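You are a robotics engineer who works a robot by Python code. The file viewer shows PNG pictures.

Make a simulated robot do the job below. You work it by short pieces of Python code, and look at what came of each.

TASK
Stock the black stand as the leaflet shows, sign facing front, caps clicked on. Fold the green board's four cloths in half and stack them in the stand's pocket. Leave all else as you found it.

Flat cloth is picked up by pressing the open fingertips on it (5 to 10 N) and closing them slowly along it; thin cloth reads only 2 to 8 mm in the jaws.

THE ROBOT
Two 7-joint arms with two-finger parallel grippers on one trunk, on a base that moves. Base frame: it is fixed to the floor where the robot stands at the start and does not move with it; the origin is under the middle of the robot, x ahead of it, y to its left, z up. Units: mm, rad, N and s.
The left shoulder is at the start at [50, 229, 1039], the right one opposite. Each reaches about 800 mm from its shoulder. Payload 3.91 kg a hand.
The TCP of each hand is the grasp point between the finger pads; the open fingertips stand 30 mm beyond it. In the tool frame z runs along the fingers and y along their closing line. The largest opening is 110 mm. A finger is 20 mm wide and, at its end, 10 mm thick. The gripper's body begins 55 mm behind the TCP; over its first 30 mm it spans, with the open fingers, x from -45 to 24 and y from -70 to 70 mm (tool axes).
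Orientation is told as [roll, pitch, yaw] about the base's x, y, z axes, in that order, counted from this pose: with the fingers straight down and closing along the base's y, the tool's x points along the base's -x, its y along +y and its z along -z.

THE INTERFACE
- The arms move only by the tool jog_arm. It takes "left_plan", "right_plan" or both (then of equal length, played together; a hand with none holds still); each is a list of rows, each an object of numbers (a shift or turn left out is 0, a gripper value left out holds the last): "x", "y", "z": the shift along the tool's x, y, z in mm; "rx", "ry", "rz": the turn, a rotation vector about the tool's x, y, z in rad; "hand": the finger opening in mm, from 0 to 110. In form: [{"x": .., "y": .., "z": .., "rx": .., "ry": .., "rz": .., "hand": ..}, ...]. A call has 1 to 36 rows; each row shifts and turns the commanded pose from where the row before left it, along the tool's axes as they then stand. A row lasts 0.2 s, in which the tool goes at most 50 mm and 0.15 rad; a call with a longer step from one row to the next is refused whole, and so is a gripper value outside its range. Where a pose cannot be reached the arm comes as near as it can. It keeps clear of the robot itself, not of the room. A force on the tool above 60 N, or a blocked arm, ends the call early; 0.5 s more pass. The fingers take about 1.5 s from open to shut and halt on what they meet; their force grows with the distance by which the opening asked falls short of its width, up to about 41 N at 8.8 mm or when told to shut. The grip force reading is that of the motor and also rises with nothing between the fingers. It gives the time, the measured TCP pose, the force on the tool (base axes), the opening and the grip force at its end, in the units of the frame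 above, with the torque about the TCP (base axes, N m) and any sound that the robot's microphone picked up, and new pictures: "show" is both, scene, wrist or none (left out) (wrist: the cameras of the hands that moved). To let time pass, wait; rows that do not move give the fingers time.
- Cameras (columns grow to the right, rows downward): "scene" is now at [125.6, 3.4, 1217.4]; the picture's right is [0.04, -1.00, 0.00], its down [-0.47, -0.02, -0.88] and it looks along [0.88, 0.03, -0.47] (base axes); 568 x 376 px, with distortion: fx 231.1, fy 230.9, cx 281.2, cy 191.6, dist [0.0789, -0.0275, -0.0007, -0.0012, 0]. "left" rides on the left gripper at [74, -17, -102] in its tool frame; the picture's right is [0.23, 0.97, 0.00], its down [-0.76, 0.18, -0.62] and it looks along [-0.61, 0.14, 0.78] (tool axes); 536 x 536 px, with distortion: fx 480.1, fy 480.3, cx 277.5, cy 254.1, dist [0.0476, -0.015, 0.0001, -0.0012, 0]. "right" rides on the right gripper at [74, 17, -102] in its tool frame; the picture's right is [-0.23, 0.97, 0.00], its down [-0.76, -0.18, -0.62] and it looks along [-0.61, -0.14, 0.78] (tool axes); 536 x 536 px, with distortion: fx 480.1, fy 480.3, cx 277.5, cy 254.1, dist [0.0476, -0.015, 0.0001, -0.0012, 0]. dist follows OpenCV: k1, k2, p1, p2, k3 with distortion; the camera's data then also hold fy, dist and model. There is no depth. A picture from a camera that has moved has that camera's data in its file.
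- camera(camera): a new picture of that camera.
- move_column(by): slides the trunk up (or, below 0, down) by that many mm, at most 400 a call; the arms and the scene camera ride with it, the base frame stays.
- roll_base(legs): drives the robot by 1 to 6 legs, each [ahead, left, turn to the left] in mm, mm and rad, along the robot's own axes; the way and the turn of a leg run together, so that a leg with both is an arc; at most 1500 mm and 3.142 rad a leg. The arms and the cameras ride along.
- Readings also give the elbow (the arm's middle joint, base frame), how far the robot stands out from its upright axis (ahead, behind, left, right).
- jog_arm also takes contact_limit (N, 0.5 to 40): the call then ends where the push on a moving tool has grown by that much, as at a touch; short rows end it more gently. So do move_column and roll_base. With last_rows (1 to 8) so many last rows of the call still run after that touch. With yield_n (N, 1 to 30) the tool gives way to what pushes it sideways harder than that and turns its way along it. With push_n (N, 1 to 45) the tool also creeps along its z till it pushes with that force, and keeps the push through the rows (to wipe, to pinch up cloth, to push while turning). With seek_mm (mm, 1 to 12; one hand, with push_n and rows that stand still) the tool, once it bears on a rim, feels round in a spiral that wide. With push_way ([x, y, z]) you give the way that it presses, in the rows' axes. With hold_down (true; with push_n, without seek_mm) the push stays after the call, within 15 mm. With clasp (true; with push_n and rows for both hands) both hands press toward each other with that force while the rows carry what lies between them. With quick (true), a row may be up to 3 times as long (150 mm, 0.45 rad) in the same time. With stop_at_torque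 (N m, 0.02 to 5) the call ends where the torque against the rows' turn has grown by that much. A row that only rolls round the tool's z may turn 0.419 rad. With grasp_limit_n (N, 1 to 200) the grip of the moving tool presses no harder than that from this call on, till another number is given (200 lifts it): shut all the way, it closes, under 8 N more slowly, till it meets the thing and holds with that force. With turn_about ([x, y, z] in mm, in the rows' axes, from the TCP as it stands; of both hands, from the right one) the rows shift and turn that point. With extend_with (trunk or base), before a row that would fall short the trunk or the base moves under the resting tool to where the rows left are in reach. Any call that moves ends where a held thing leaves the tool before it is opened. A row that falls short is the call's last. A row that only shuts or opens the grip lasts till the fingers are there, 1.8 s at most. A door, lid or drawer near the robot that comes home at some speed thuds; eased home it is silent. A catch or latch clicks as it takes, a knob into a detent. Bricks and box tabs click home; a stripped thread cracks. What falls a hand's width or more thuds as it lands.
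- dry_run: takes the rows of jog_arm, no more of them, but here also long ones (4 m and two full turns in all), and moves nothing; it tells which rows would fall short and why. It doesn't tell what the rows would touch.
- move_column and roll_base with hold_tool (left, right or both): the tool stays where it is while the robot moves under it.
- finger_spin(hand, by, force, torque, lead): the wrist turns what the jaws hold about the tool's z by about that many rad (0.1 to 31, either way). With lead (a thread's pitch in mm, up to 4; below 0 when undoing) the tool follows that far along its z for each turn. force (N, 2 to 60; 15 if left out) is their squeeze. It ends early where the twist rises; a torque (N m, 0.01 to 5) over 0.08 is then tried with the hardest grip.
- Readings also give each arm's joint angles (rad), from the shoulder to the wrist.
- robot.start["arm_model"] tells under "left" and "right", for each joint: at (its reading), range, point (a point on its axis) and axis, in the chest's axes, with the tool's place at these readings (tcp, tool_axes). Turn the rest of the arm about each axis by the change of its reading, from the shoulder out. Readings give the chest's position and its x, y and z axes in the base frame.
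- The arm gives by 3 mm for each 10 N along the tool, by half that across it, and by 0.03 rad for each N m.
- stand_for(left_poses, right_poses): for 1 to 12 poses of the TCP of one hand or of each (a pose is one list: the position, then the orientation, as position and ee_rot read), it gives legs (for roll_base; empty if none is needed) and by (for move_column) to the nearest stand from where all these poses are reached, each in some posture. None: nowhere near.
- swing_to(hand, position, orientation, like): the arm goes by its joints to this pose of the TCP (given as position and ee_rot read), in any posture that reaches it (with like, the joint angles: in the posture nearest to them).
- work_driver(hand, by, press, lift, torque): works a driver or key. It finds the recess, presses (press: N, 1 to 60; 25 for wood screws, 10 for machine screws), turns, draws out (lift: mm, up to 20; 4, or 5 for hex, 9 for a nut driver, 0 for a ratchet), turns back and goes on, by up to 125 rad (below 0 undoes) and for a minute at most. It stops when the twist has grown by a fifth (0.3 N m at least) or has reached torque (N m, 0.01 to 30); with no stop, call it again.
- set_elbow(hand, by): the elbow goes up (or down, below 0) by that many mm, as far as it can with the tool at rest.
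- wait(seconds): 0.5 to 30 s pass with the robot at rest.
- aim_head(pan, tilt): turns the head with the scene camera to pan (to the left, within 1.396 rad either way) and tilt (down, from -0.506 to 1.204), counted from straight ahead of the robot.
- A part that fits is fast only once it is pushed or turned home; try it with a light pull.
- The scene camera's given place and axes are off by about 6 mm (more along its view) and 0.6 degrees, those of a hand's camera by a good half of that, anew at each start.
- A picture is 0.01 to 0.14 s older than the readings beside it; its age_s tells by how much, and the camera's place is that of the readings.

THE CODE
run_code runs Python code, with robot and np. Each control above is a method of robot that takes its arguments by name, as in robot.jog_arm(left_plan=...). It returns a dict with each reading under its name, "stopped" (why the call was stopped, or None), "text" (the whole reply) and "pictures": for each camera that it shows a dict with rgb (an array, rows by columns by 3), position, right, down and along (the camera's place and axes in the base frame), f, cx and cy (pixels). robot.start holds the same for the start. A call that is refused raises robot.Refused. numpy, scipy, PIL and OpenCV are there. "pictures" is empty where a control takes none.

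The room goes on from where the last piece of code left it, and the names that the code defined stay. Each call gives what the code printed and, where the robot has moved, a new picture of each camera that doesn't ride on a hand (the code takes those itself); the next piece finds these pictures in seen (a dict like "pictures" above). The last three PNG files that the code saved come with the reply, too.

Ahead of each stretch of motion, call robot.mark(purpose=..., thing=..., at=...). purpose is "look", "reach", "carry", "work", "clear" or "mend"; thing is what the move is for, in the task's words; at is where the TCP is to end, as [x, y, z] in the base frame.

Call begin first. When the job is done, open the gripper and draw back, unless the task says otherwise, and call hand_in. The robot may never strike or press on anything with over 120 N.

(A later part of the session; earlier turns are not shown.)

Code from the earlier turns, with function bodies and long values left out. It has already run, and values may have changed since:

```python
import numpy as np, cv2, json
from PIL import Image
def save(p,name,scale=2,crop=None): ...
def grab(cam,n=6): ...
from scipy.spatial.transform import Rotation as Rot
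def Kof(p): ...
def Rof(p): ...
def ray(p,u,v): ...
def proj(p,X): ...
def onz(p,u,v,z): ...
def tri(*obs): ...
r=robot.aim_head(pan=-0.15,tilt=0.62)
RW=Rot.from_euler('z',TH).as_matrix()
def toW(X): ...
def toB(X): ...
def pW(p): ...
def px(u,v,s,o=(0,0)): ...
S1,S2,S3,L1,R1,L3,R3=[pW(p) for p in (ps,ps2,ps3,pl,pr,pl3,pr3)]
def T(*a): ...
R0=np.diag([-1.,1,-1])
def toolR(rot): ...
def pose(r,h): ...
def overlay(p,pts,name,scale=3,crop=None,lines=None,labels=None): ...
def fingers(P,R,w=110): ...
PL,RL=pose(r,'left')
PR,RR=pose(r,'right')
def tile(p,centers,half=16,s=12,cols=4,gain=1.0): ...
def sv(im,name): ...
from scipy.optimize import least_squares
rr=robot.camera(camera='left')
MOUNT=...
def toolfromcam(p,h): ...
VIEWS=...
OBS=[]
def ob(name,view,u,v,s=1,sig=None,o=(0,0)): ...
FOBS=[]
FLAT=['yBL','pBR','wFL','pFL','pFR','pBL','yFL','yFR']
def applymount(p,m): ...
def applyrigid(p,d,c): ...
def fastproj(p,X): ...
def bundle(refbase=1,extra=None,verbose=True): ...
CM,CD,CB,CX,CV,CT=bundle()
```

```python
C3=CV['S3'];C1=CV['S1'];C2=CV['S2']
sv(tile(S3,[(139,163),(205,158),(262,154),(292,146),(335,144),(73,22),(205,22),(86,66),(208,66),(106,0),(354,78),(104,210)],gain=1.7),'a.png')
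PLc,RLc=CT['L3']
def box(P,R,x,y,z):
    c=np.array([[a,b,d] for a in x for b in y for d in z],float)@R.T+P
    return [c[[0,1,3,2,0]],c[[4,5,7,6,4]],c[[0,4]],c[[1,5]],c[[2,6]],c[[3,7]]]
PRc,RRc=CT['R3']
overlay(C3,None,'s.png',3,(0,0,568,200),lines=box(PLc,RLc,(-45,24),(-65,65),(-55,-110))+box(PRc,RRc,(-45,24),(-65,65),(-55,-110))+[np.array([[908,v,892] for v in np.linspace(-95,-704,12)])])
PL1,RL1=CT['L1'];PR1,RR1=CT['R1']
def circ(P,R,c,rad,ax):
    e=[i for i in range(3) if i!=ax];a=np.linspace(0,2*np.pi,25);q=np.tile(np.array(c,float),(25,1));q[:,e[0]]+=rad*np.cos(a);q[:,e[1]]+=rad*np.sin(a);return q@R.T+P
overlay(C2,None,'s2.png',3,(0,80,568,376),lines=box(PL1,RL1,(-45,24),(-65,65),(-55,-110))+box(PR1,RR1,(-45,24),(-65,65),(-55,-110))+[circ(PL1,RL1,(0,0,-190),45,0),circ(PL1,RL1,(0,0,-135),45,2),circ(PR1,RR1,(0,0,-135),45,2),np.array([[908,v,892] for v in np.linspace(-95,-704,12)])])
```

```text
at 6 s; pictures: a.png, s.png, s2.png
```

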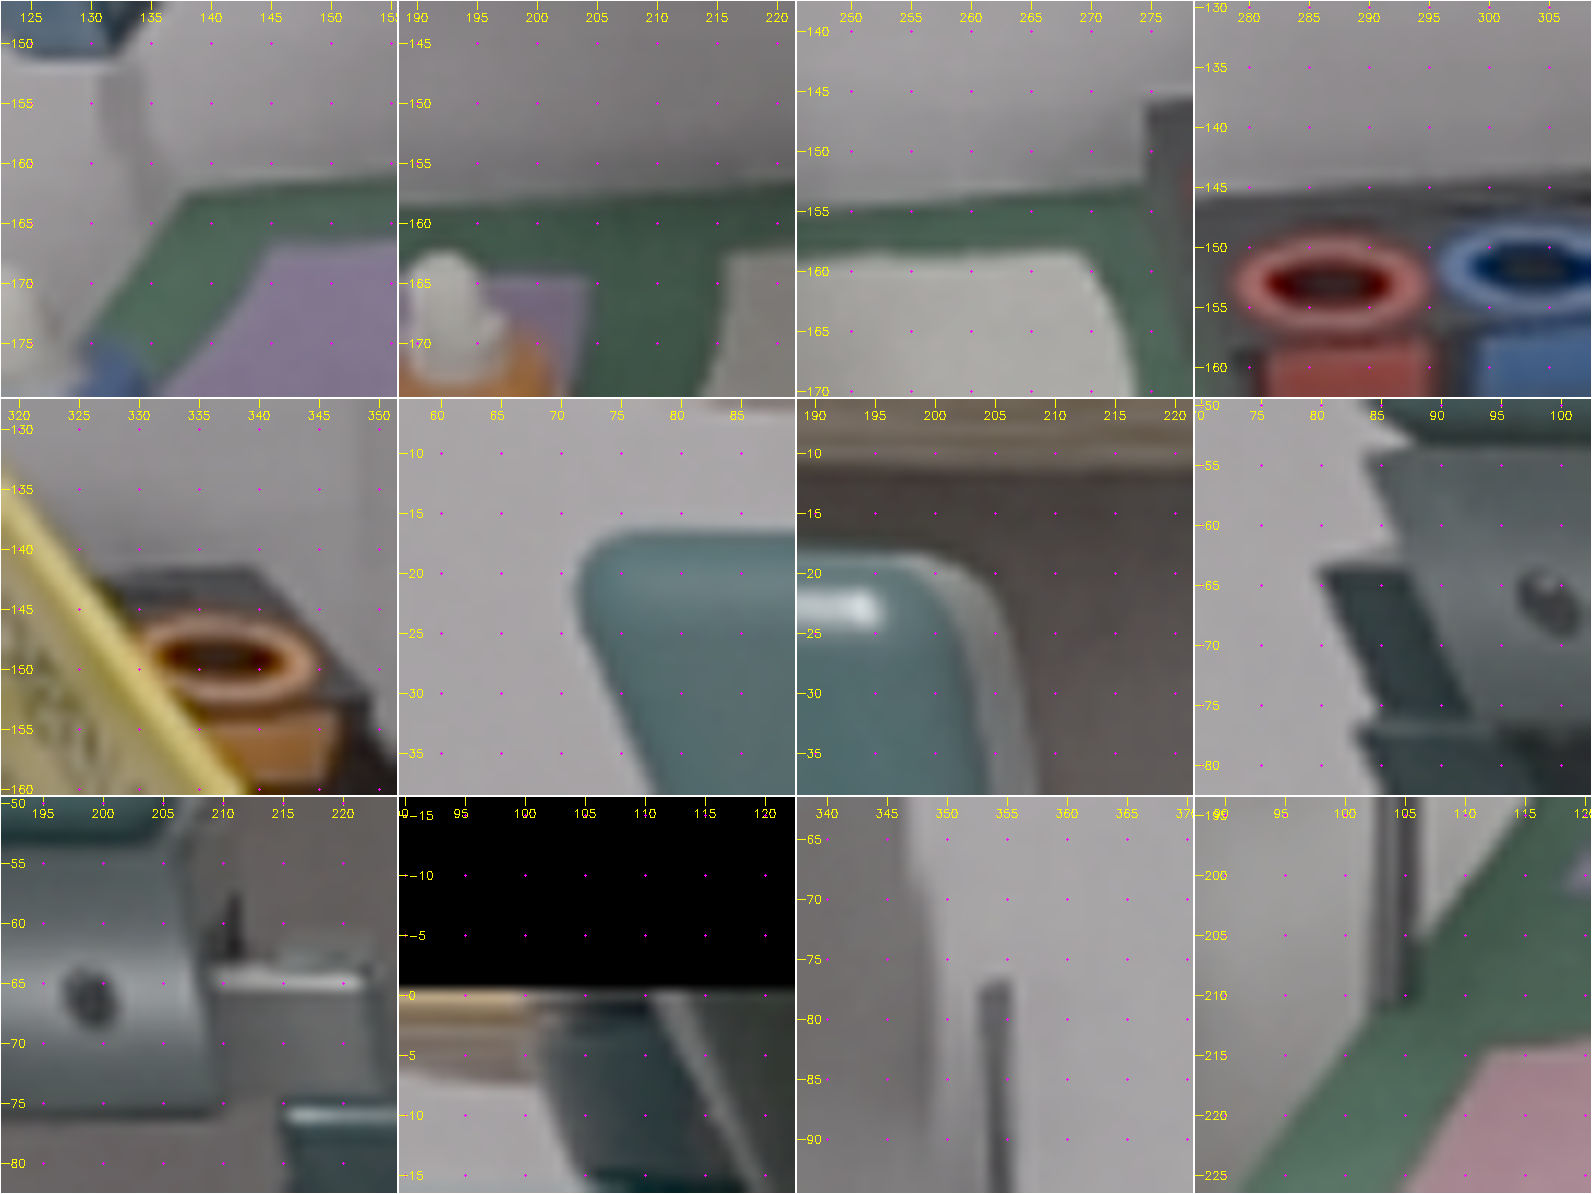

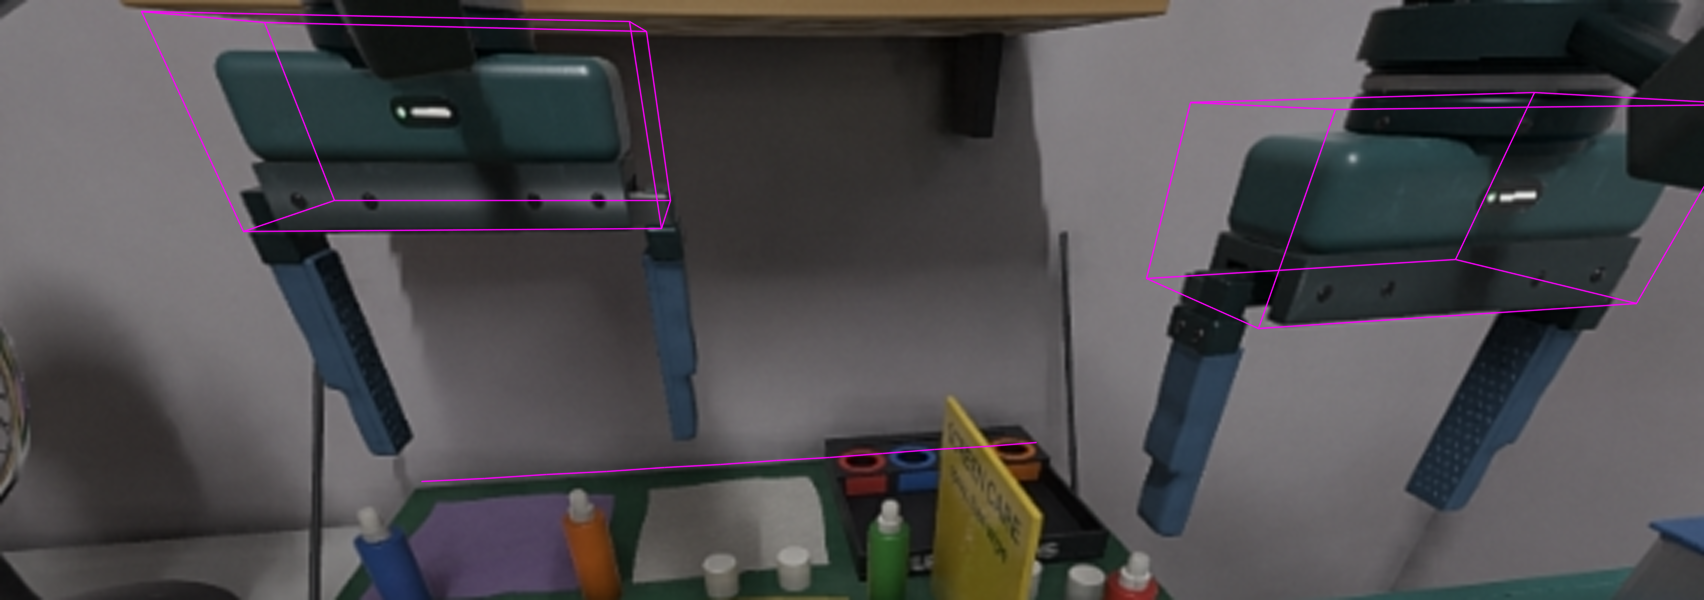

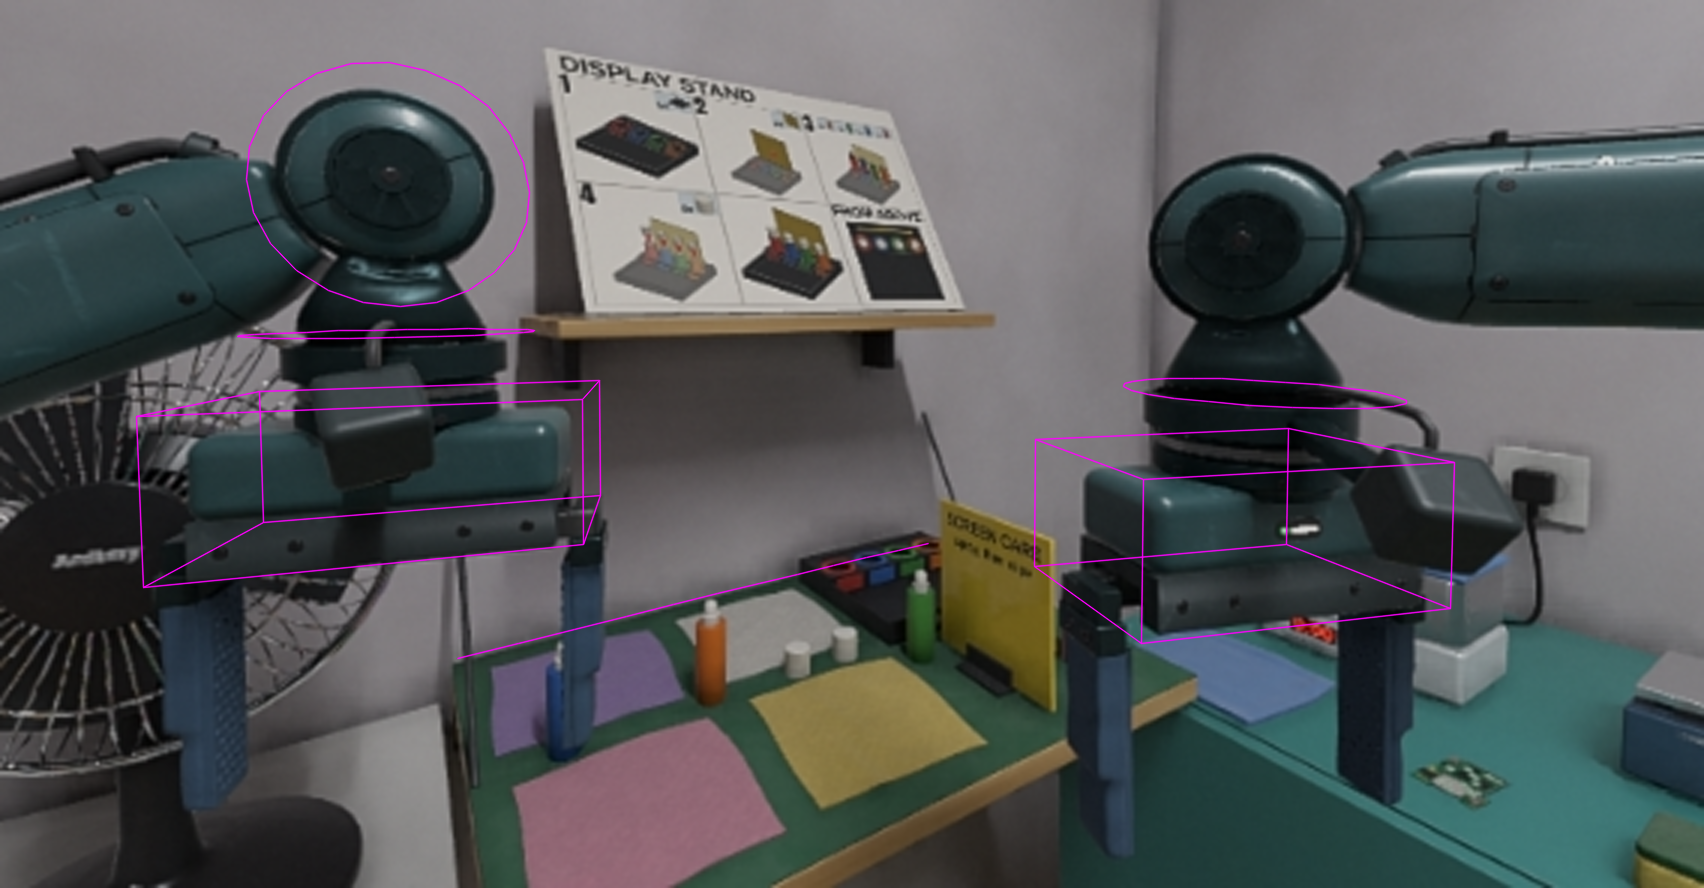

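```python
print('board back',[onz(C3,u,v,892) for u,v in ((138,162.3),(205,158.2),(262,153.8))])
print('floor C3',onz(C3,*px(592,968,3),0),onz(C3,*px(1055,892,3),0))
print('floor C1',onz(C1,*px(772,972,3),0),onz(C1,*px(1190,862,3),0))
print('floor R1',onz(CV['R1'],*px(330,378,1.5),0),onz(CV['R1'],*px(668,213,1.5),0))
sv(np.vstack([tile(S3,[(320,35),(338,10),(200,322),(345,298)],gain=1.9),tile(S1,[(377,72),(388,62),(260,323),(390,288)],gain=1.9),tile(S2,[(292,198),(180,118),(190,198),(308,220)],gain=1.7)]),'a.png')
```

```text
board back [array([895.3, -94.2, 892. ]), array([ 896.3, -271.8,  892. ]), array([ 901.4, -438.3,  892. ])]
floor C3 [895.  -72.7   0. ] [ 903.  -878.5    0. ]
floor C1 [ 895.1 -114.8    0. ] [ 902.  -990.9    0. ]
floor R1 [ 908.5 -905.6    0. ] [ 907.7 -181.8    0. ]
at 6 s; pictures: a.png
```

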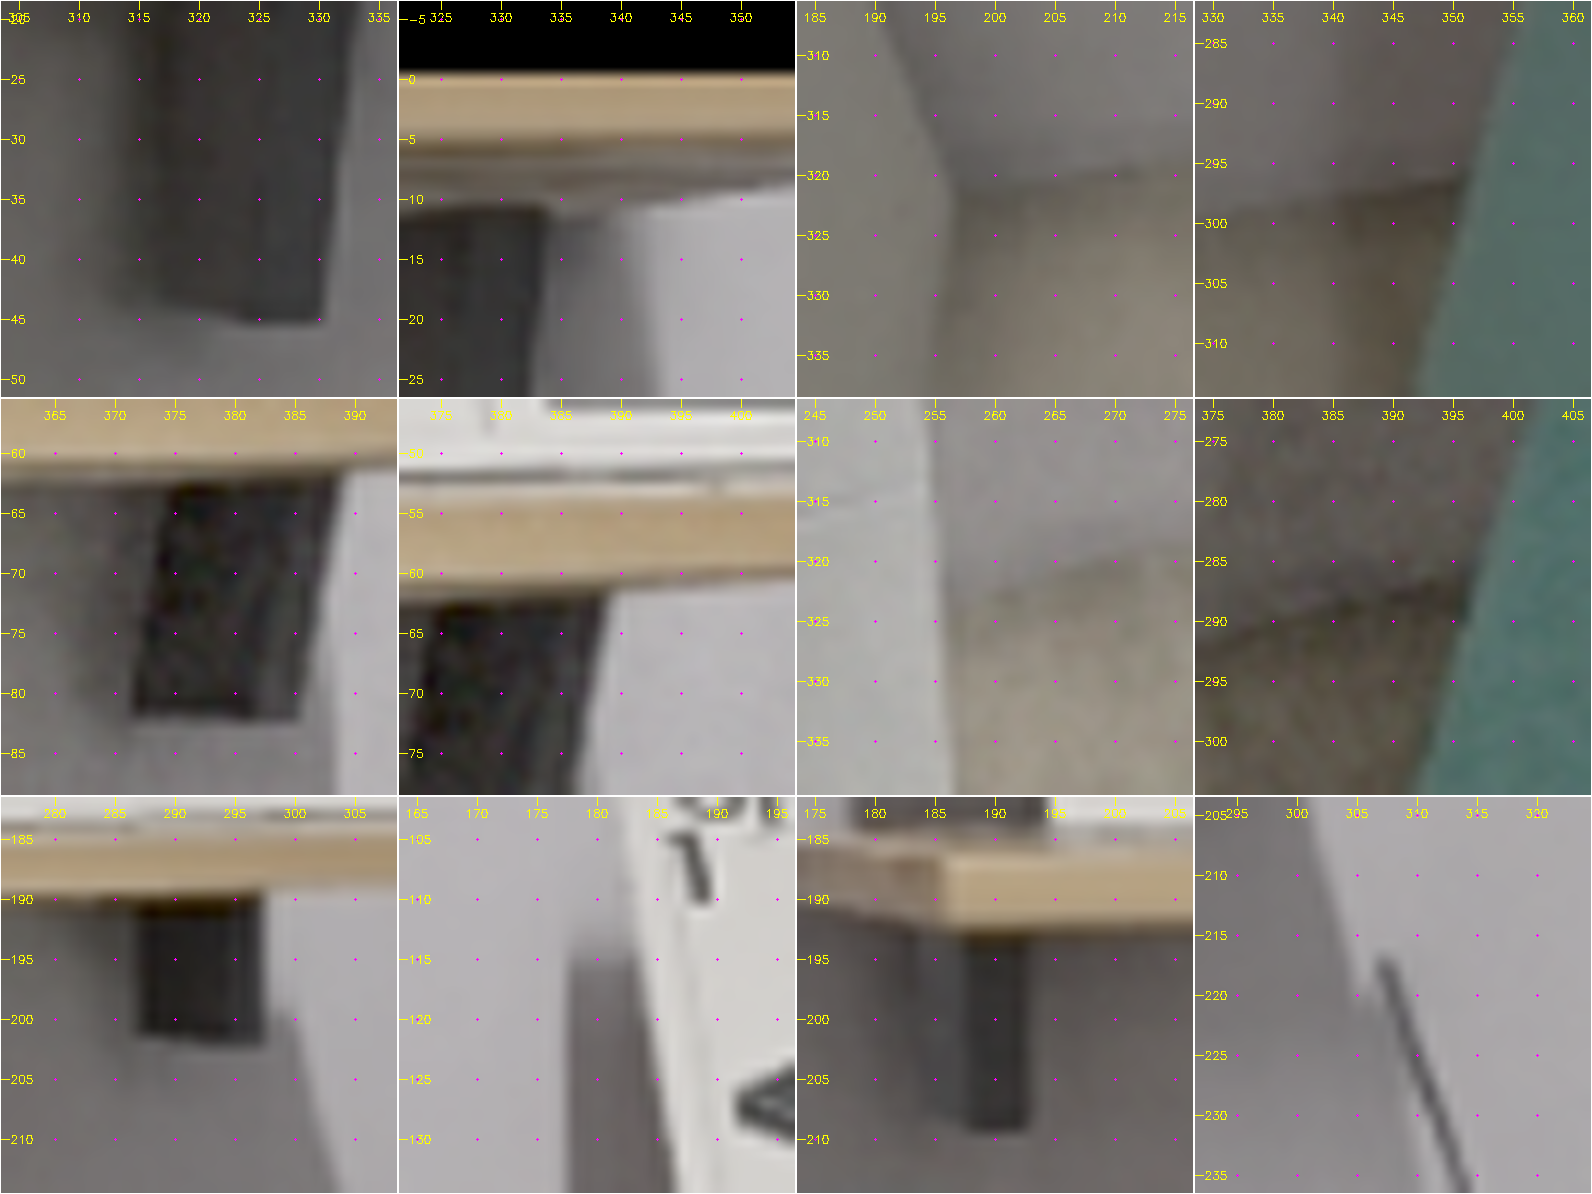

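```python
robot.mark(purpose='look',thing='green board',at=[650,-457,1084])
r=robot.aim_head(pan=-0.1,tilt=0.95)
print(r['text'])
S4=pW(grab('scene',8)); C4=applymount(S4,CM['scene']); print(C4['position'])
im=np.clip(255*(S4['rgb']/255.)**(1/1.4),0,255).astype(np.uint8); save({'rgb':im},'s.png',3)
```

```text
time: 7.6
left_position: [631.0, -132.7, 1109.3]
left_ee_rot: [0.002, 0.007, 0.313]
left_contact_force: [0.0, -0.1, 0.0]
left_wrist_torque: [0.0, 0.0, 0.0]
left_opening: 109.9
left_gripper_force: 0.0
left_joint angles: [1.988, 0.358, -1.283, 1.492, 1.972, -2.012, 1.292]
left_elbow: [467.1, 79.0, 1164.9]
right_position: [650.7, -456.8, 1084.2]
right_ee_rot: [0.005, 0.005, 0.307]
right_contact_force: [0.2, 0.1, 0.1]
right_wrist_torque: [-0.01, 0.03, -0.01]
right_opening: 109.9
right_gripper_force: 0.1
right_joint angles: [-0.188, 2.335, 0.684, 1.974, 2.417, -1.581, 0.756]
right_elbow: [494.1, -711.8, 1256.0]
trunk travel left (down, up): [-259.0, 244.0]
robot x, y, heading: [260.4, -319.9, 0.303]
stands out: [460.0, 300.0, 390.0, 520.0]
chest position: [258.3, -321.6, 1039.2]
chest axes: [[0.9536, 0.3011, 0.0], [-0.3011, 0.9536, 0.0], [0.0, 0.0, 1.0]]
head pan, tilt: [-0.099, 0.949]
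[ 244.  -398.1 1183. ]
at 8 s; pictures: scene, s.png
```

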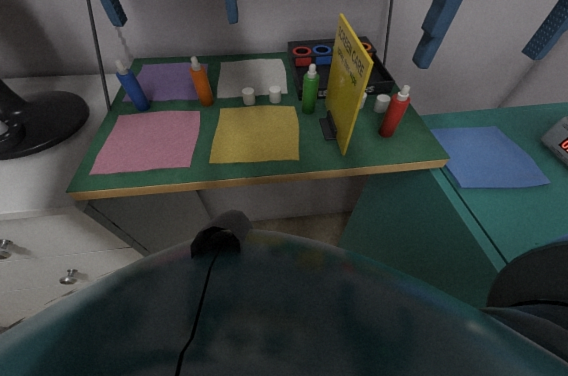

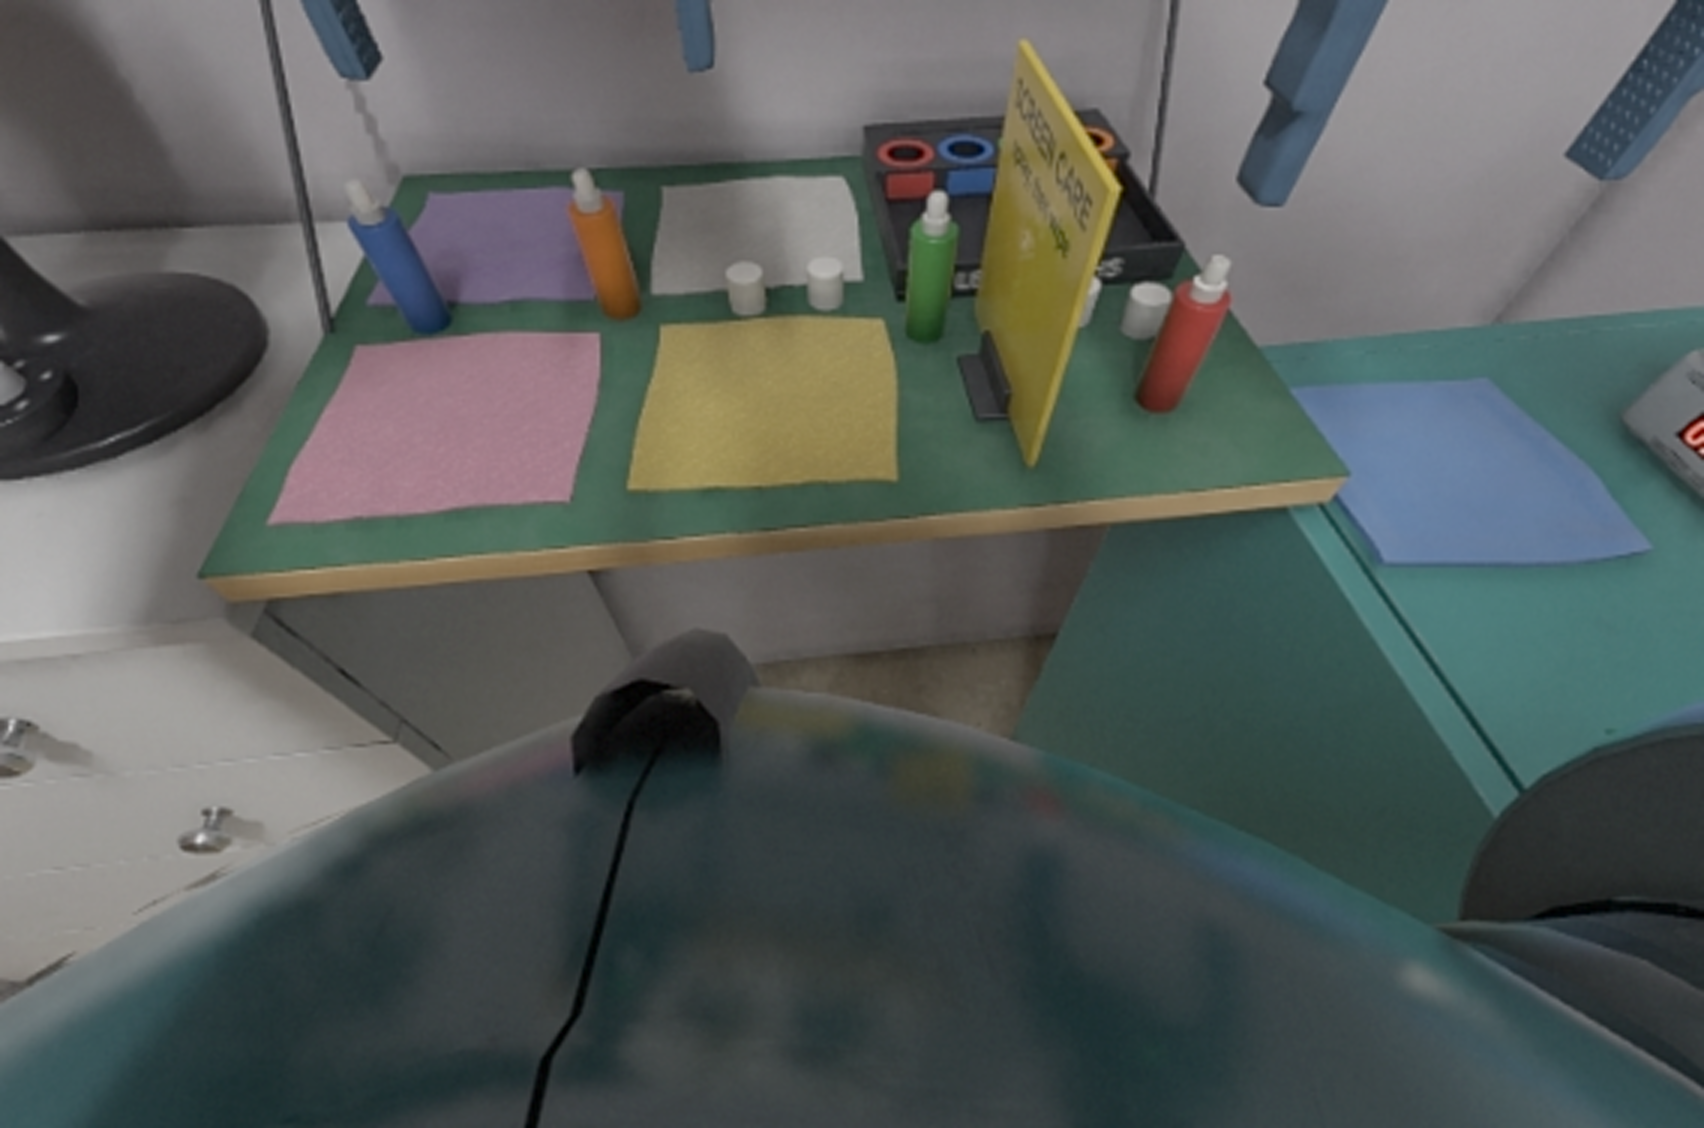

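```python
print('nub',tri((C3,)+px(650,1080,3),(C4,)+px(700,632,3)))
print('teal floor',onz(C3,*px(1014,1060,3),0),onz(C3,*px(1030,1120,3),0),'dresser floor',onz(C3,*px(590,968,3),0),onz(C3,*px(580,1120,3),0))
print('teal top',tri((C3,)+px(1262,778,3),(C4,)+px(1290,510,3)), [onz(C4,*px(1290,510,3),z) for z in (800,830)], [onz(C4,*px(1500,815,3),z) for z in (800,830)])
AM=robot.start['arm_model']
def rotm(a,t):
    K=np.array([[0,-a[2],a[1]],[a[2],0,-a[0]],[-a[1],a[0],0]]);return np.eye(3)+np.sin(t)*K+(1-np.cos(t))*K@K
ARM={h:dict(at=np.array(m['at']),rng=np.array(m['range']),pt=np.array(m['point']),ax=np.array(m['axis'])/np.linalg.norm(m['axis'],axis=1)[:,None],tcp=np.array(m['tcp']),R=np.array(m['tool_axes']).T) for h,m in AM.items()}
def fk(h,q):
    m=ARM[h];R=np.eye(3);t=np.zeros(3);pts=[];axs=[]
    for i in range(7):
        pts.append(R@m['pt'][i]+t);axs.append(R@m['ax'][i])
        Q=rotm(m['ax'][i],q[i]-m['at'][i]); t=t+R@(m['pt'][i]-Q@m['pt'][i]);R=R@Q
    return R@m['tcp']+t,R@m['R'],np.array(pts),np.array(axs)
def ikstep(h,q,P,R,n=30):
    q=np.array(q,float);m=ARM[h]
    for _ in range(n):
        p,Rc,pts,axs=fk(h,q);e=np.r_[(P-p)/300,Rot.from_matrix(R@Rc.T).as_rotvec()]
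        if np.linalg.norm(e)<2e-4:break
        J=np.vstack([np.cross(axs,p-pts).T/300,axs.T]);w=np.ones(7)
        for _2 in range(3):
            Jw=J*w;dq=w*(Jw.T@np.linalg.solve(Jw@Jw.T+1e-3*np.eye(6),e));dq*=min(1,.3/max(1e-9,abs(dq).max()))
            bad=((q+dq<m['rng'][:,0])|(q+dq>m['rng'][:,1]))&(w>0)
            if not bad.any():break
            w[bad]=0
        q=np.clip(q+dq,m['rng'][:,0],m['rng'][:,1])
    p,Rc,pts,axs=fk(h,q)
    return q,np.linalg.norm(P-p),np.linalg.norm(Rot.from_matrix(R@Rc.T).as_rotvec()),pts
def E(ax,deg): return Rot.from_euler(ax,deg,degrees=True).as_matrix()
def ori(tilt=0,yaw=0,roll=0):
    # tilt>0: fingers point away from the camera side (ahead for yaw 0); roll about the hand's forward axis; then yaw
    return E('z',yaw)@E('x',roll)@E('y',-tilt)@R0
print(ori(25)[:,2],ori(25,90)[:,2],ori(25,90,-10)[:,2]*10)
def interp(P0,Ra,P1,Rb,n):
    rv=Rot.from_matrix(Rb@Ra.T).as_rotvec()
    return [(P0+(P1-P0)*k/n,Rot.from_rotvec(rv*k/n).as_matrix()@Ra) for k in range(1,n+1)]
def simpath(h,q,chest,wps,head=0):
    Q=E('z',head)
    for P,R in wps:
        P=Q.T@(np.array(P,float)-chest);R=Q.T@R;p,Rc,_,_=fk(h,q)
        for a,b in interp(p,Rc,P,R,12): q,e,er,pts=ikstep(h,q,a,b)
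        print(h,np.round(q,2).tolist(),'err %.1f %.3f'%(e,er),'elbow',Q@pts[3]+chest,'wrist',Q@pts[5]+chest)
    return q
for ch in ([250,-403,1039],[250,-403,1120]):
    ch=np.array(ch,float);print(ch)
    simpath('right',r['right_joint angles'],ch,[([527,-529,1051],ori(25)),([600,-580,1100],ori(25,45)),([848,-637,1076],ori(25,90,-10)),([567,-621,960],ori(40)),([835,-504,990],ori(40))])
```

```text
nub (array([ 305.6, -380.2, 1083.8]), [0.6, 0.6])
teal floor [ 665.8 -714.7    0. ] [ 594.4 -711.7    0. ] dresser floor [895.6 -69.5   0. ] [689.8 -88.7   0. ]
teal top (array([ 501.3, -695.9,  852.4]), [0.8, 0.8]) [array([ 542.5, -742.2,  800. ]), array([ 519.1, -715.2,  830. ])] [array([ 329.3, -749.7,  800. ]), array([ 322.6, -722.2,  830. ])]
[ 0.4  0.  -0.9] [ 0.   0.4 -0.9] [ 1.6  4.2 -8.9]
[ 250. -403. 1039.]
right [-0.05, 2.55, 0.95, 2.41, 2.29, -1.1, 1.34] err 0.0 0.000 elbow [ 325.3 -791.8 1304.1] wrist [ 446.8 -528.9 1223.2]
right [-0.32, 2.18, 1.0, 2.11, 2.28, -1.28, 0.22] err 0.0 0.000 elbow [ 371.1 -876.9 1216.3] wrist [ 543.3 -636.7 1272.2]
right [-1.03, 2.56, 1.2, 0.92, 2.33, -1.5, -1.28] err 0.0 0.000 elbow [ 534.8 -786.  1171.9] wrist [ 818.1 -717.4 1245.6]
right [-0.24, 2.3, 0.6, 2.44, 1.64, -1.0, 1.34] err 62.2 0.130 elbow [ 367.9 -855.4 1243.8] wrist [ 520.5 -614.8 1147.6]
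right [-1.05, 2.57, 1.2, 1.75, 1.32, -1.1, 1.26] err 24.5 0.046 elbow [ 537.6 -785.2 1167.6] wrist [ 697.6 -532.5 1135.9]
[ 250. -403. 1120.]
right [-0.42, 2.57, 1.07, 2.51, 1.93, -1.09, 1.68] err 14.8 0.031 elbow [ 417.7 -786.1 1362.6] wrist [ 461.9 -518.6 1232.6]
right [-0.56, 2.06, 1.07, 2.3, 2.02, -1.19, 0.35] err 0.0 0.000 elbow [ 394.4 -897.2 1251.3] wrist [ 543.3 -636.7 1272.2]
right [-1.15, 2.46, 1.21, 1.11, 2.25, -1.33, -1.26] err 0.0 0.000 elbow [ 533.8 -811.5 1217.9] wrist [ 818.1 -717.3 1245.6]
right [-0.77, 2.28, 0.7, 2.4, 1.16, -1.02, 1.59] err 87.4 0.160 elbow [ 457.7 -858.8 1262. ] wrist [ 556.7 -610.2 1124.7]
right [-1.14, 2.56, 1.1, 1.82, 1.14, -0.99, 1.4] err 31.0 0.054 elbow [ 547.8 -788.6 1222.5] wrist [ 695.9 -539.6 1142.1]
at 8 s; pictures: none, as the robot has not moved
```

```python
OBST={'shelf':([693,-637,1222],[915,-155,1246]),'leaflet':([720,-625,1246],[915,-175,1480]),'wall':([903,-2000,0],[1200,2000,2500]),
 'board':([488,-706,865],[905,-94,892]),'brackR':([852,-604,1163],[910,-582,1225]),'brackL':([852,-212,1163],[910,-188,1225]),
 'teal':([-600,-1400,0],[900,-712,835]),'device':([430,-1250,830],[800,-930,1030]),'dresser':([465,-85,0],[900,900,895]),'fan':([600,-20,890],[880,380,1330]),
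 'sign0':([513,-532,892],[665,-526,1047]),'stand':([688,-676,892],[891,-475,922])}
RODS={'rodR':(np.array([690,-697,892.]),np.array([908,-695,1090.]),4),'rodL':(np.array([688,-98,892.]),np.array([905,-98,1090.]),4)}
for n,(u,v) in dict(red=(567,-621),green=(653,-492),orange=(698,-285),blue=(693,-160)).items(): RODS[n]=(np.array([u,v,892.]),np.array([u,v,966.]),15)
def handpts(P,R,h,w=110):
    s=1 if h=='right' else -1; pts=[];lab=[]
    for x in (-16,0,16):
        for y in np.linspace(-52,52,7):
            for z in (-61,-78,-95): pts.append([x,y,z,7]);lab.append('body')
    for sg in (-1,1):
        for z in (25,12,0,-15,-30,-48):
            for x in (-5,5): pts.append([x,sg*(w/2+(5 if z>5 else 7)),z,5.5 if z>5 else 7.5]);lab.append('finger')
    pts+=[[0,0,-122,36],[0,0,-155,30],[0,0,-190,40],[80,s*18,-110,25],[50,s*12,-118,14]];lab+=['flange','flange','wrist','cam','cam']
    pts=np.array(pts,float);pts[:,:3]=pts[:,:3]@R.T+P;return pts,lab
def armpts(h,q,chest,Q=np.eye(3),w=110):
    p,R,J,_=fk(h,q);J=J@Q.T+chest;pts,lab=handpts(Q@p+chest,Q@R,h,w);ex=[]
    for t in np.linspace(0,1,7): ex.append(np.r_[J[1]+(J[3]-J[1])*t,62]);lab.append('upper')
    for t in np.linspace(0,.9,8): ex.append(np.r_[J[3]+(J[5]-J[3])*t,55-20*t]);lab.append('fore')
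    return np.vstack([pts,ex]),lab
def clear(pts,lab,skip=(),top=3):
    out=[]
    for n,(lo,hi) in OBST.items():
        if n in skip: continue
        d=np.maximum(np.array(lo)-pts[:,:3],pts[:,:3]-np.array(hi));d=np.linalg.norm(np.maximum(d,0),axis=1)+np.minimum(d.max(1),0)-pts[:,3]
        i=d.argmin();out.append((round(float(d[i])),n,lab[i]))
    for n,(a,b,rad) in RODS.items():
        if n in skip: continue
        t=np.clip((pts[:,:3]-a)@(b-a)/((b-a)@(b-a)),0,1);d=np.linalg.norm(pts[:,:3]-a-np.outer(t,b-a),axis=1)-rad-pts[:,3]
        i=d.argmin();out.append((round(float(d[i])),n,lab[i]))
    return sorted(out)[:top]
def postures(h,P,R,chest,n=60,Q=np.eye(3),seed=0):
    rg=np.random.default_rng(seed);out=[];m=ARM[h]
    for _ in range(n):
        q0=rg.uniform(m['rng'][:,0]*.9,m['rng'][:,1]*.9);q0[0]=rg.uniform(0,2.6);q0[1]=rg.uniform(0,1.3)
        q,e,er,J=ikstep(h,q0,Q.T@(np.array(P,float)-chest),Q.T@R,50)
        if e<1 and er<.01: out.append((q,Q@J[3]+chest,np.minimum(q-m['rng'][:,0],m['rng'][:,1]-q).min()))
    return sorted(out,key=lambda o:o[1][2])
ch=np.array([258,-390,1039.])
for nm,P,R in (('pick',[527,-529,1051],ori(25)),('slot',[848,-637,1076],ori(25,90,-10)),('redhole',[835,-504,990],ori(40)),('red',[567,-621,955],ori(30))):
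    print(nm);o=postures('right',P,R,ch)
    for q,el,mg in o[::max(1,len(o)//7)]: print('  ',np.round(q,2).tolist(),el,round(mg,2),clear(*armpts('right',q,ch,w=10),skip=('sign0','red'),top=2))
d=robot.dry_run(right_plan=[{'x':-40,'y':100,'z':20}]);print(d)
```

```text
pick
   [1.9, 0.67, -0.97, 2.44, 1.94, -1.97, 1.82] [ 543.9 -798.4 1131.9] 0.04 [(104, 'device', 'upper'), (111, 'green', 'finger')]
   [1.95, 0.69, -1.02, 2.44, -1.19, 1.93, -1.34] [ 535.8 -804.  1140.6] 0.07 [(106, 'device', 'upper'), (111, 'green', 'finger')]
   [2.01, 0.72, -1.09, 2.44, 1.96, -1.88, 1.78] [ 524.6 -810.5 1152.4] 0.07 [(109, 'device', 'upper'), (111, 'green', 'finger')]
   [2.13, 0.76, -1.2, 2.44, -1.16, 1.79, -1.4] [ 505.5 -819.2 1170.9] 0.07 [(111, 'green', 'finger'), (117, 'device', 'upper')]
   [2.44, 0.81, -1.51, 2.44, 2.05, -1.58, 1.64] [ 455.  -829.3 1214. ] 0.07 [(111, 'green', 'finger'), (129, 'board', 'finger')]
   [2.85, 0.76, -1.93, 2.44, -0.98, 1.32, -1.66] [ 381.9 -819.7 1264.2] 0.07 [(111, 'green', 'finger'), (129, 'board', 'finger')]
   [-0.02, 2.49, 0.94, 2.44, 2.29, -1.13, 1.33] [ 325.6 -794.7 1294.5] 0.07 [(111, 'green', 'finger'), (129, 'board', 'finger')]
   [0.08, 2.56, 0.84, 2.44, 2.37, -1.05, 1.25] [ 299.3 -777.6 1305.9] 0.01 [(111, 'green', 'finger'), (129, 'board', 'finger')]
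slot
   [1.57, 0.48, -0.61, 0.96, -1.83, 2.0, 1.99] [ 588.9 -750.8 1053.8] 0.0 [(5, 'wall', 'body'), (28, 'shelf', 'flange')]
   [1.61, 0.52, -0.75, 0.96, -1.7, 1.94, 2.0] [ 582.3 -762.4 1064.3] 0.07 [(5, 'wall', 'body'), (28, 'shelf', 'flange')]
   [1.72, 0.6, -1.05, 0.97, -1.46, 1.81, 2.0] [ 568.9 -779.8 1089.1] 0.19 [(5, 'wall', 'body'), (28, 'shelf', 'flange')]
   [1.98, 0.65, -1.61, 0.96, 2.08, -1.61, -1.21] [ 546.3 -790.7 1140. ] 0.4 [(5, 'wall', 'body'), (28, 'shelf', 'flange')]
   [2.12, 0.63, -1.92, 0.96, 2.3, -1.51, -1.28] [ 535.5 -785.8 1169. ] 0.5 [(5, 'wall', 'body'), (28, 'shelf', 'flange')]
   [-1.0, 2.52, 1.16, 0.96, -0.79, 1.49, 1.85] [ 533.6 -784.1 1174.2] 0.04 [(5, 'wall', 'body'), (28, 'shelf', 'flange')]
   [2.26, 0.56, -2.27, 0.96, 2.58, -1.42, -1.38] [ 525.5 -770.6 1200.8] 0.28 [(5, 'wall', 'body'), (28, 'shelf', 'flange')]
redhole
   [0.94, -0.28, -0.11, 1.7, -0.26, -1.97, 0.08] [ 559.  -531.1  878.6] 0.04 [(-75, 'board', 'upper'), (-16, 'green', 'fore')]
   [0.93, -0.36, -0.04, 1.7, -0.37, -1.94, -0.01] [ 552.1 -509.   881.5] 0.04 [(-72, 'board', 'upper'), (-18, 'green', 'fore')]
   [1.17, 0.29, -0.7, 1.7, 0.54, -1.88, 0.75] [ 591.5 -694.2  936.9] 0.13 [(-17, 'board', 'upper'), (36, 'green', 'cam')]
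   [1.32, 0.41, -0.91, 1.7, 0.74, -1.76, 0.9] [ 591.8 -729.3  977.5] 0.24 [(27, 'board', 'upper'), (36, 'green', 'cam')]
   [1.68, 0.56, -1.41, 1.7, -2.08, 1.48, -2.01] [ 579.5 -766.  1072.7] 0.53 [(36, 'green', 'cam'), (40, 'stand', 'finger')]
   [1.92, 0.56, -1.73, 1.7, -1.92, 1.29, -1.92] [ 565.7 -766.1 1130.9] 0.72 [(36, 'green', 'cam'), (40, 'stand', 'finger')]
   [2.35, 0.37, -2.31, 1.7, 1.55, -0.86, 1.31] [ 527.  -718.  1235.7] 0.26 [(27, 'shelf', 'fore'), (36, 'green', 'cam')]
   [2.47, 0.24, -2.51, 1.7, 1.72, -0.68, 1.29] [ 508.9 -681.  1267.7] 0.06 [(23, 'shelf', 'fore'), (36, 'green', 'cam')]
red
{'stopped': None, 'text': 'every row is in reach', 'every row is in reach': '', 'pictures': {}}
at 8 s; pictures: scene
```

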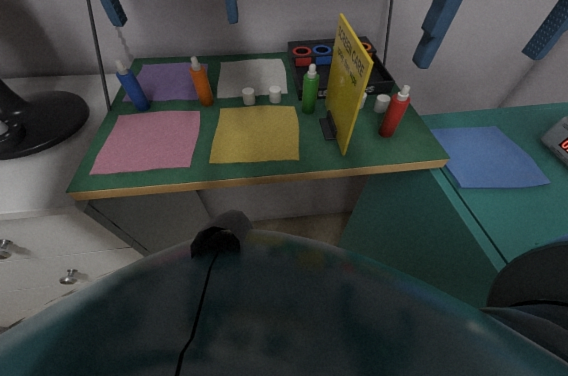

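```python
q0=np.array(r['right_joint angles']);ch0=np.array([151,-384,1039.])
for lbl,chx,P in (('before drive',ch0,[420,-545,1100]),('before drive, same spot',ch0,[430,-640,1100]),('after drive',np.array([238,-390,1039.]),[505,-529,1100])):
    o=[x for x in postures('right',P,ori(25),chx,80) if x[0][1]<1.5 and x[0][5]<0]
    print(lbl,len(o))
    for q1,el,mg in o[::max(1,len(o)//3)]:
        print(' to',np.round(q1,2).tolist(),el,round(mg,2))
        for t in np.linspace(0,1,7):
            q=q0+(q1-q0)*t;p,R,J,_=fk('right',q);print('     ',p+chx,R[:,2],clear(*armpts('right',q,chx),top=1))
```

```text
before drive 21
 to [2.03, 0.75, -0.95, 2.32, 2.05, -2.01, 1.68] [ 407.7 -813.5 1155.4] 0.0
      [ 484.9 -631.1 1084.3] [-0.  0. -1.] [(42, 'sign0', 'finger')]
      [ 453.9 -700.2 1095.8] [ 0.1  0.1 -1. ] [(114, 'sign0', 'finger')]
      [ 435.4 -721.4 1080.1] [ 0.2  0.3 -0.9] [(135, 'red', 'finger')]
      [ 436.6 -698.7 1065.9] [ 0.2  0.4 -0.9] [(115, 'sign0', 'finger')]
      [ 441.7 -648.3 1069.1] [ 0.2  0.4 -0.9] [(72, 'device', 'upper')]
      [ 436.  -590.9 1084.4] [ 0.2  0.3 -0.9] [(31, 'device', 'upper')]
      [ 420. -545. 1100.] [ 0.4 -0.  -0.9] [(88, 'sign0', 'finger')]
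 to [2.07, 0.77, -0.99, 2.32, 2.06, -1.97, 1.66] [ 400.4 -817.5 1160.9] 0.03
      [ 484.9 -631.1 1084.3] [-0.  0. -1.] [(42, 'sign0', 'finger')]
      [ 454.2 -700.4 1096.2] [ 0.1  0.1 -1. ] [(115, 'sign0', 'finger')]
      [ 436.  -721.3 1080.9] [ 0.2  0.3 -0.9] [(136, 'red', 'finger')]
      [ 437.4 -698.  1067.2] [ 0.2  0.4 -0.9] [(115, 'sign0', 'finger')]
      [ 442.3 -646.9 1070.8] [ 0.2  0.4 -0.9] [(72, 'sign0', 'finger')]
      [ 435.9 -589.6 1085.6] [ 0.2  0.3 -0.9] [(34, 'device', 'upper')]
      [ 420. -545. 1100.] [ 0.4 -0.  -0.9] [(88, 'sign0', 'finger')]
 to [2.45, 0.87, -1.41, 2.32, 2.13, -1.73, 1.52] [ 334.5 -838.2 1206.1] 0.19
      [ 484.9 -631.1 1084.3] [-0.  0. -1.] [(42, 'sign0', 'finger')]
      [ 455.7 -702.9 1099.5] [ 0.1  0.2 -1. ] [(118, 'sign0', 'finger')]
      [ 440.4 -720.7 1086.2] [ 0.2  0.3 -0.9] [(137, 'sign0', 'finger')]
      [ 444.3 -689.1 1077.2] [ 0.2  0.5 -0.8] [(109, 'sign0', 'finger')]
      [ 446.1 -630.  1084.6] [ 0.2  0.5 -0.9] [(72, 'sign0', 'finger')]
      [ 434.1 -573.3 1095.2] [ 0.3  0.3 -0.9] [(73, 'device', 'upper')]
      [ 420. -545. 1100.] [ 0.4 -0.  -0.9] [(88, 'sign0', 'finger')]
before drive, same spot 21
 to [2.03, 1.17, -0.97, 2.33, 2.04, -2.0, 1.27] [ 318.7 -891.4 1110.4] 0.01
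      [ 484.9 -631.1 1084.3] [-0.  0. -1.] [(42, 'sign0', 'finger')]
      [ 453.  -699.9 1100.7] [ 0.1  0.1 -1. ] [(116, 'sign0', 'finger')]
      [ 427.6 -733.1 1091.6] [ 0.2  0.2 -1. ] [(140, 'device', 'finger')]
      [ 420.5 -732.5 1076. ] [ 0.2  0.2 -0.9] [(137, 'device', 'finger')]
      [ 425.8 -707.6 1070.8] [ 0.3  0.3 -0.9] [(128, 'sign0', 'finger')]
      [ 431.3 -672.2 1080.1] [ 0.3  0.2 -0.9] [(96, 'device', 'upper')]
      [ 430. -640. 1100.] [ 0.4 -0.  -0.9] [(81, 'device', 'upper')]
 to [2.1, 1.18, -1.05, 2.33, 2.05, -1.97, 1.25] [ 310.6 -893.4 1115.3] 0.03
      [ 484.9 -631.1 1084.3] [-0.  0. -1.] [(42, 'sign0', 'finger')]
      [ 452.9 -701.  1101.1] [ 0.1  0.1 -1. ] [(117, 'sign0', 'finger')]
      [ 427.6 -734.4 1091.7] [ 0.2  0.2 -1. ] [(138, 'device', 'finger')]
      [ 421.  -732.9 1076. ] [ 0.2  0.3 -0.9] [(136, 'device', 'finger')]
      [ 426.7 -706.8 1071. ] [ 0.3  0.3 -0.9] [(127, 'sign0', 'finger')]
      [ 431.9 -670.9 1080.6] [ 0.3  0.2 -0.9] [(98, 'sign0', 'finger')]
      [ 430. -640. 1100.] [ 0.4 -0.  -0.9] [(84, 'sign0', 'finger')]
 to [2.56, 1.23, -1.55, 2.33, 2.09, -1.82, 1.17] [ 268.3 -898.3 1141.7] 0.18
      [ 484.9 -631.1 1084.3] [-0.  0. -1.] [(42, 'sign0', 'finger')]
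      [ 451.6 -709.2 1102.8] [ 0.1  0.1 -1. ] [(125, 'sign0', 'finger')]
      [ 426.9 -742.4 1090.2] [ 0.2  0.2 -0.9] [(131, 'device', 'finger')]
      [ 425.  -733.  1073.4] [ 0.3  0.3 -0.9] [(134, 'device', 'finger')]
      [ 433.1 -697.5 1071.3] [ 0.3  0.4 -0.9] [(117, 'sign0', 'finger')]
      [ 435.7 -659.3 1082.6] [ 0.3  0.2 -0.9] [(89, 'sign0', 'finger')]
      [ 430. -640. 1100.] [ 0.4  0.  -0.9] [(84, 'sign0', 'finger')]
after drive 23
 to [2.04, 0.66, -0.97, 2.3, 2.04, -2.0, 1.75] [ 509.5 -796.7 1164.8] 0.01
      [ 571.9 -637.1 1084.3] [-0.  0. -1.] [(41, 'sign0', 'finger')]
      [ 542.  -707.3 1094.9] [ 0.1  0.2 -1. ] [(97, 'red', 'finger')]
      [ 525.8 -726.3 1077.8] [ 0.2  0.3 -0.9] [(100, 'red', 'finger')]
      [ 529.3 -698.6 1064.4] [ 0.2  0.4 -0.9] [(44, 'device', 'fore')]
      [ 534.3 -641.6 1070. ] [ 0.1  0.4 -0.9] [(-27, 'device', 'upper')]
      [ 525.1 -578.5 1086.5] [ 0.2  0.3 -0.9] [(19, 'device', 'upper')]
      [ 505. -529. 1100.] [ 0.4 -0.  -0.9] [(58, 'sign0', 'finger')]
 to [2.1, 0.69, -1.02, 2.3, 2.05, -1.96, 1.73] [ 499.1 -803.  1173.4] 0.05
      [ 571.9 -637.1 1084.3] [-0.  0. -1.] [(41, 'sign0', 'finger')]
      [ 542.4 -707.4 1095.6] [ 0.1  0.2 -1. ] [(98, 'red', 'finger')]
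      [ 526.7 -726.  1079.3] [ 0.2  0.3 -0.9] [(101, 'red', 'finger')]
      [ 530.5 -697.3 1066.7] [ 0.2  0.4 -0.9] [(47, 'device', 'fore')]
      [ 534.9 -639.4 1072.9] [ 0.2  0.4 -0.9] [(-24, 'device', 'upper')]
      [ 524.8 -576.4 1088.5] [ 0.2  0.3 -0.9] [(20, 'device', 'upper')]
      [ 505. -529. 1100.] [ 0.4  0.  -0.9] [(58, 'sign0', 'finger')]
 to [2.31, 0.76, -1.25, 2.3, 2.1, -1.8, 1.64] [ 459.5 -819.4 1202.9] 0.21
      [ 571.9 -637.1 1084.3] [-0.  0. -1.] [(41, 'sign0', 'finger')]
      [ 543.7 -708.  1098. ] [ 0.1  0.2 -1. ] [(101, 'red', 'finger')]
      [ 529.7 -724.7 1083.7] [ 0.2  0.4 -0.9] [(107, 'red', 'finger')]
      [ 534.5 -691.5 1074.6] [ 0.2  0.5 -0.8] [(57, 'device', 'fore')]
      [ 536.6 -629.4 1083. ] [ 0.2  0.5 -0.9] [(-13, 'device', 'upper')]
      [ 522.9 -566.9 1095.4] [ 0.2  0.3 -0.9] [(31, 'device', 'upper')]
      [ 505. -529. 1100.] [ 0.4  0.  -0.9] [(58, 'sign0', 'finger')]
 to [2.96, 0.75, -1.94, 2.3, 2.29, -1.4, 1.36] [ 338.7 -817.  1272.8] 0.01
      [ 571.9 -637.1 1084.3] [-0.  0. -1.] [(41, 'sign0', 'finger')]
      [ 545.3 -711.  1102. ] [ 0.2  0.2 -1. ] [(111, 'red', 'finger')]
      [ 538.  -714.5 1092. ] [ 0.3  0.5 -0.8] [(116, 'device', 'fore')]
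      [ 544.3 -657.3 1095.6] [ 0.2  0.6 -0.7] [(55, 'device', 'fore')]
      [ 532.4 -577.7 1109.6] [ 0.2  0.6 -0.8] [(11, 'device', 'upper')]
      [ 509.2 -523.9 1106.8] [ 0.2  0.4 -0.9] [(36, 'sign0', 'finger')]
      [ 505. -529. 1100.] [ 0.4  0.  -0.9] [(58, 'sign0', 'finger')]
at 8 s; pictures: none, as the robot has not moved
```

```python
for z in (830,850): print(z,onz(C3,*px(1542,690,3),z),onz(C3,*px(1700,820,3),z),onz(C2,*px(1462,945,3),z),onz(C2,*px(1625,1000,3),z))
o,d=ray(C3,*px(1650,523,3))
for v in (-930,-980,-1030,-1080): print('lid',o+d*(v-o[1])/d[1])
print('cloth corner',tri((C3,)+px(1615,813,3),(C4,)+px(1650,548,3),(C1,)+px(1642,636,3),(C2,)+px(1334,924,3)))
o,d=ray(C2,*px(1680,893,3))
for v in (-900,-1000,-1100): print('scale',o+d*(v-o[1])/d[1])
```

```text
830 [ 562.6 -961.6  830. ] [ 452.5 -952.3  830. ] [ 388.4 -993.6  830. ] [  275.5 -1009.2   830. ]
850 [ 546.4 -932.1  850. ] [ 442.2 -923.2  850. ] [ 374.7 -949.8  850. ] [ 267.1 -964.6  850. ]
lid [ 554.9 -930.   979.6]
lid [ 583.1 -980.   957.9]
lid [  611.3 -1030.    936.3]
lid [  639.5 -1080.    914.7]
cloth corner (array([ 448.2, -866.1,  860.3]), [0.6, 0.6, 1.5, 2.0])
scale [ 228.9 -900.   979. ]
scale [  244.6 -1000.    946. ]
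scale [  260.4 -1100.    913. ]
at 8 s; pictures: none, as the robot has not moved
```

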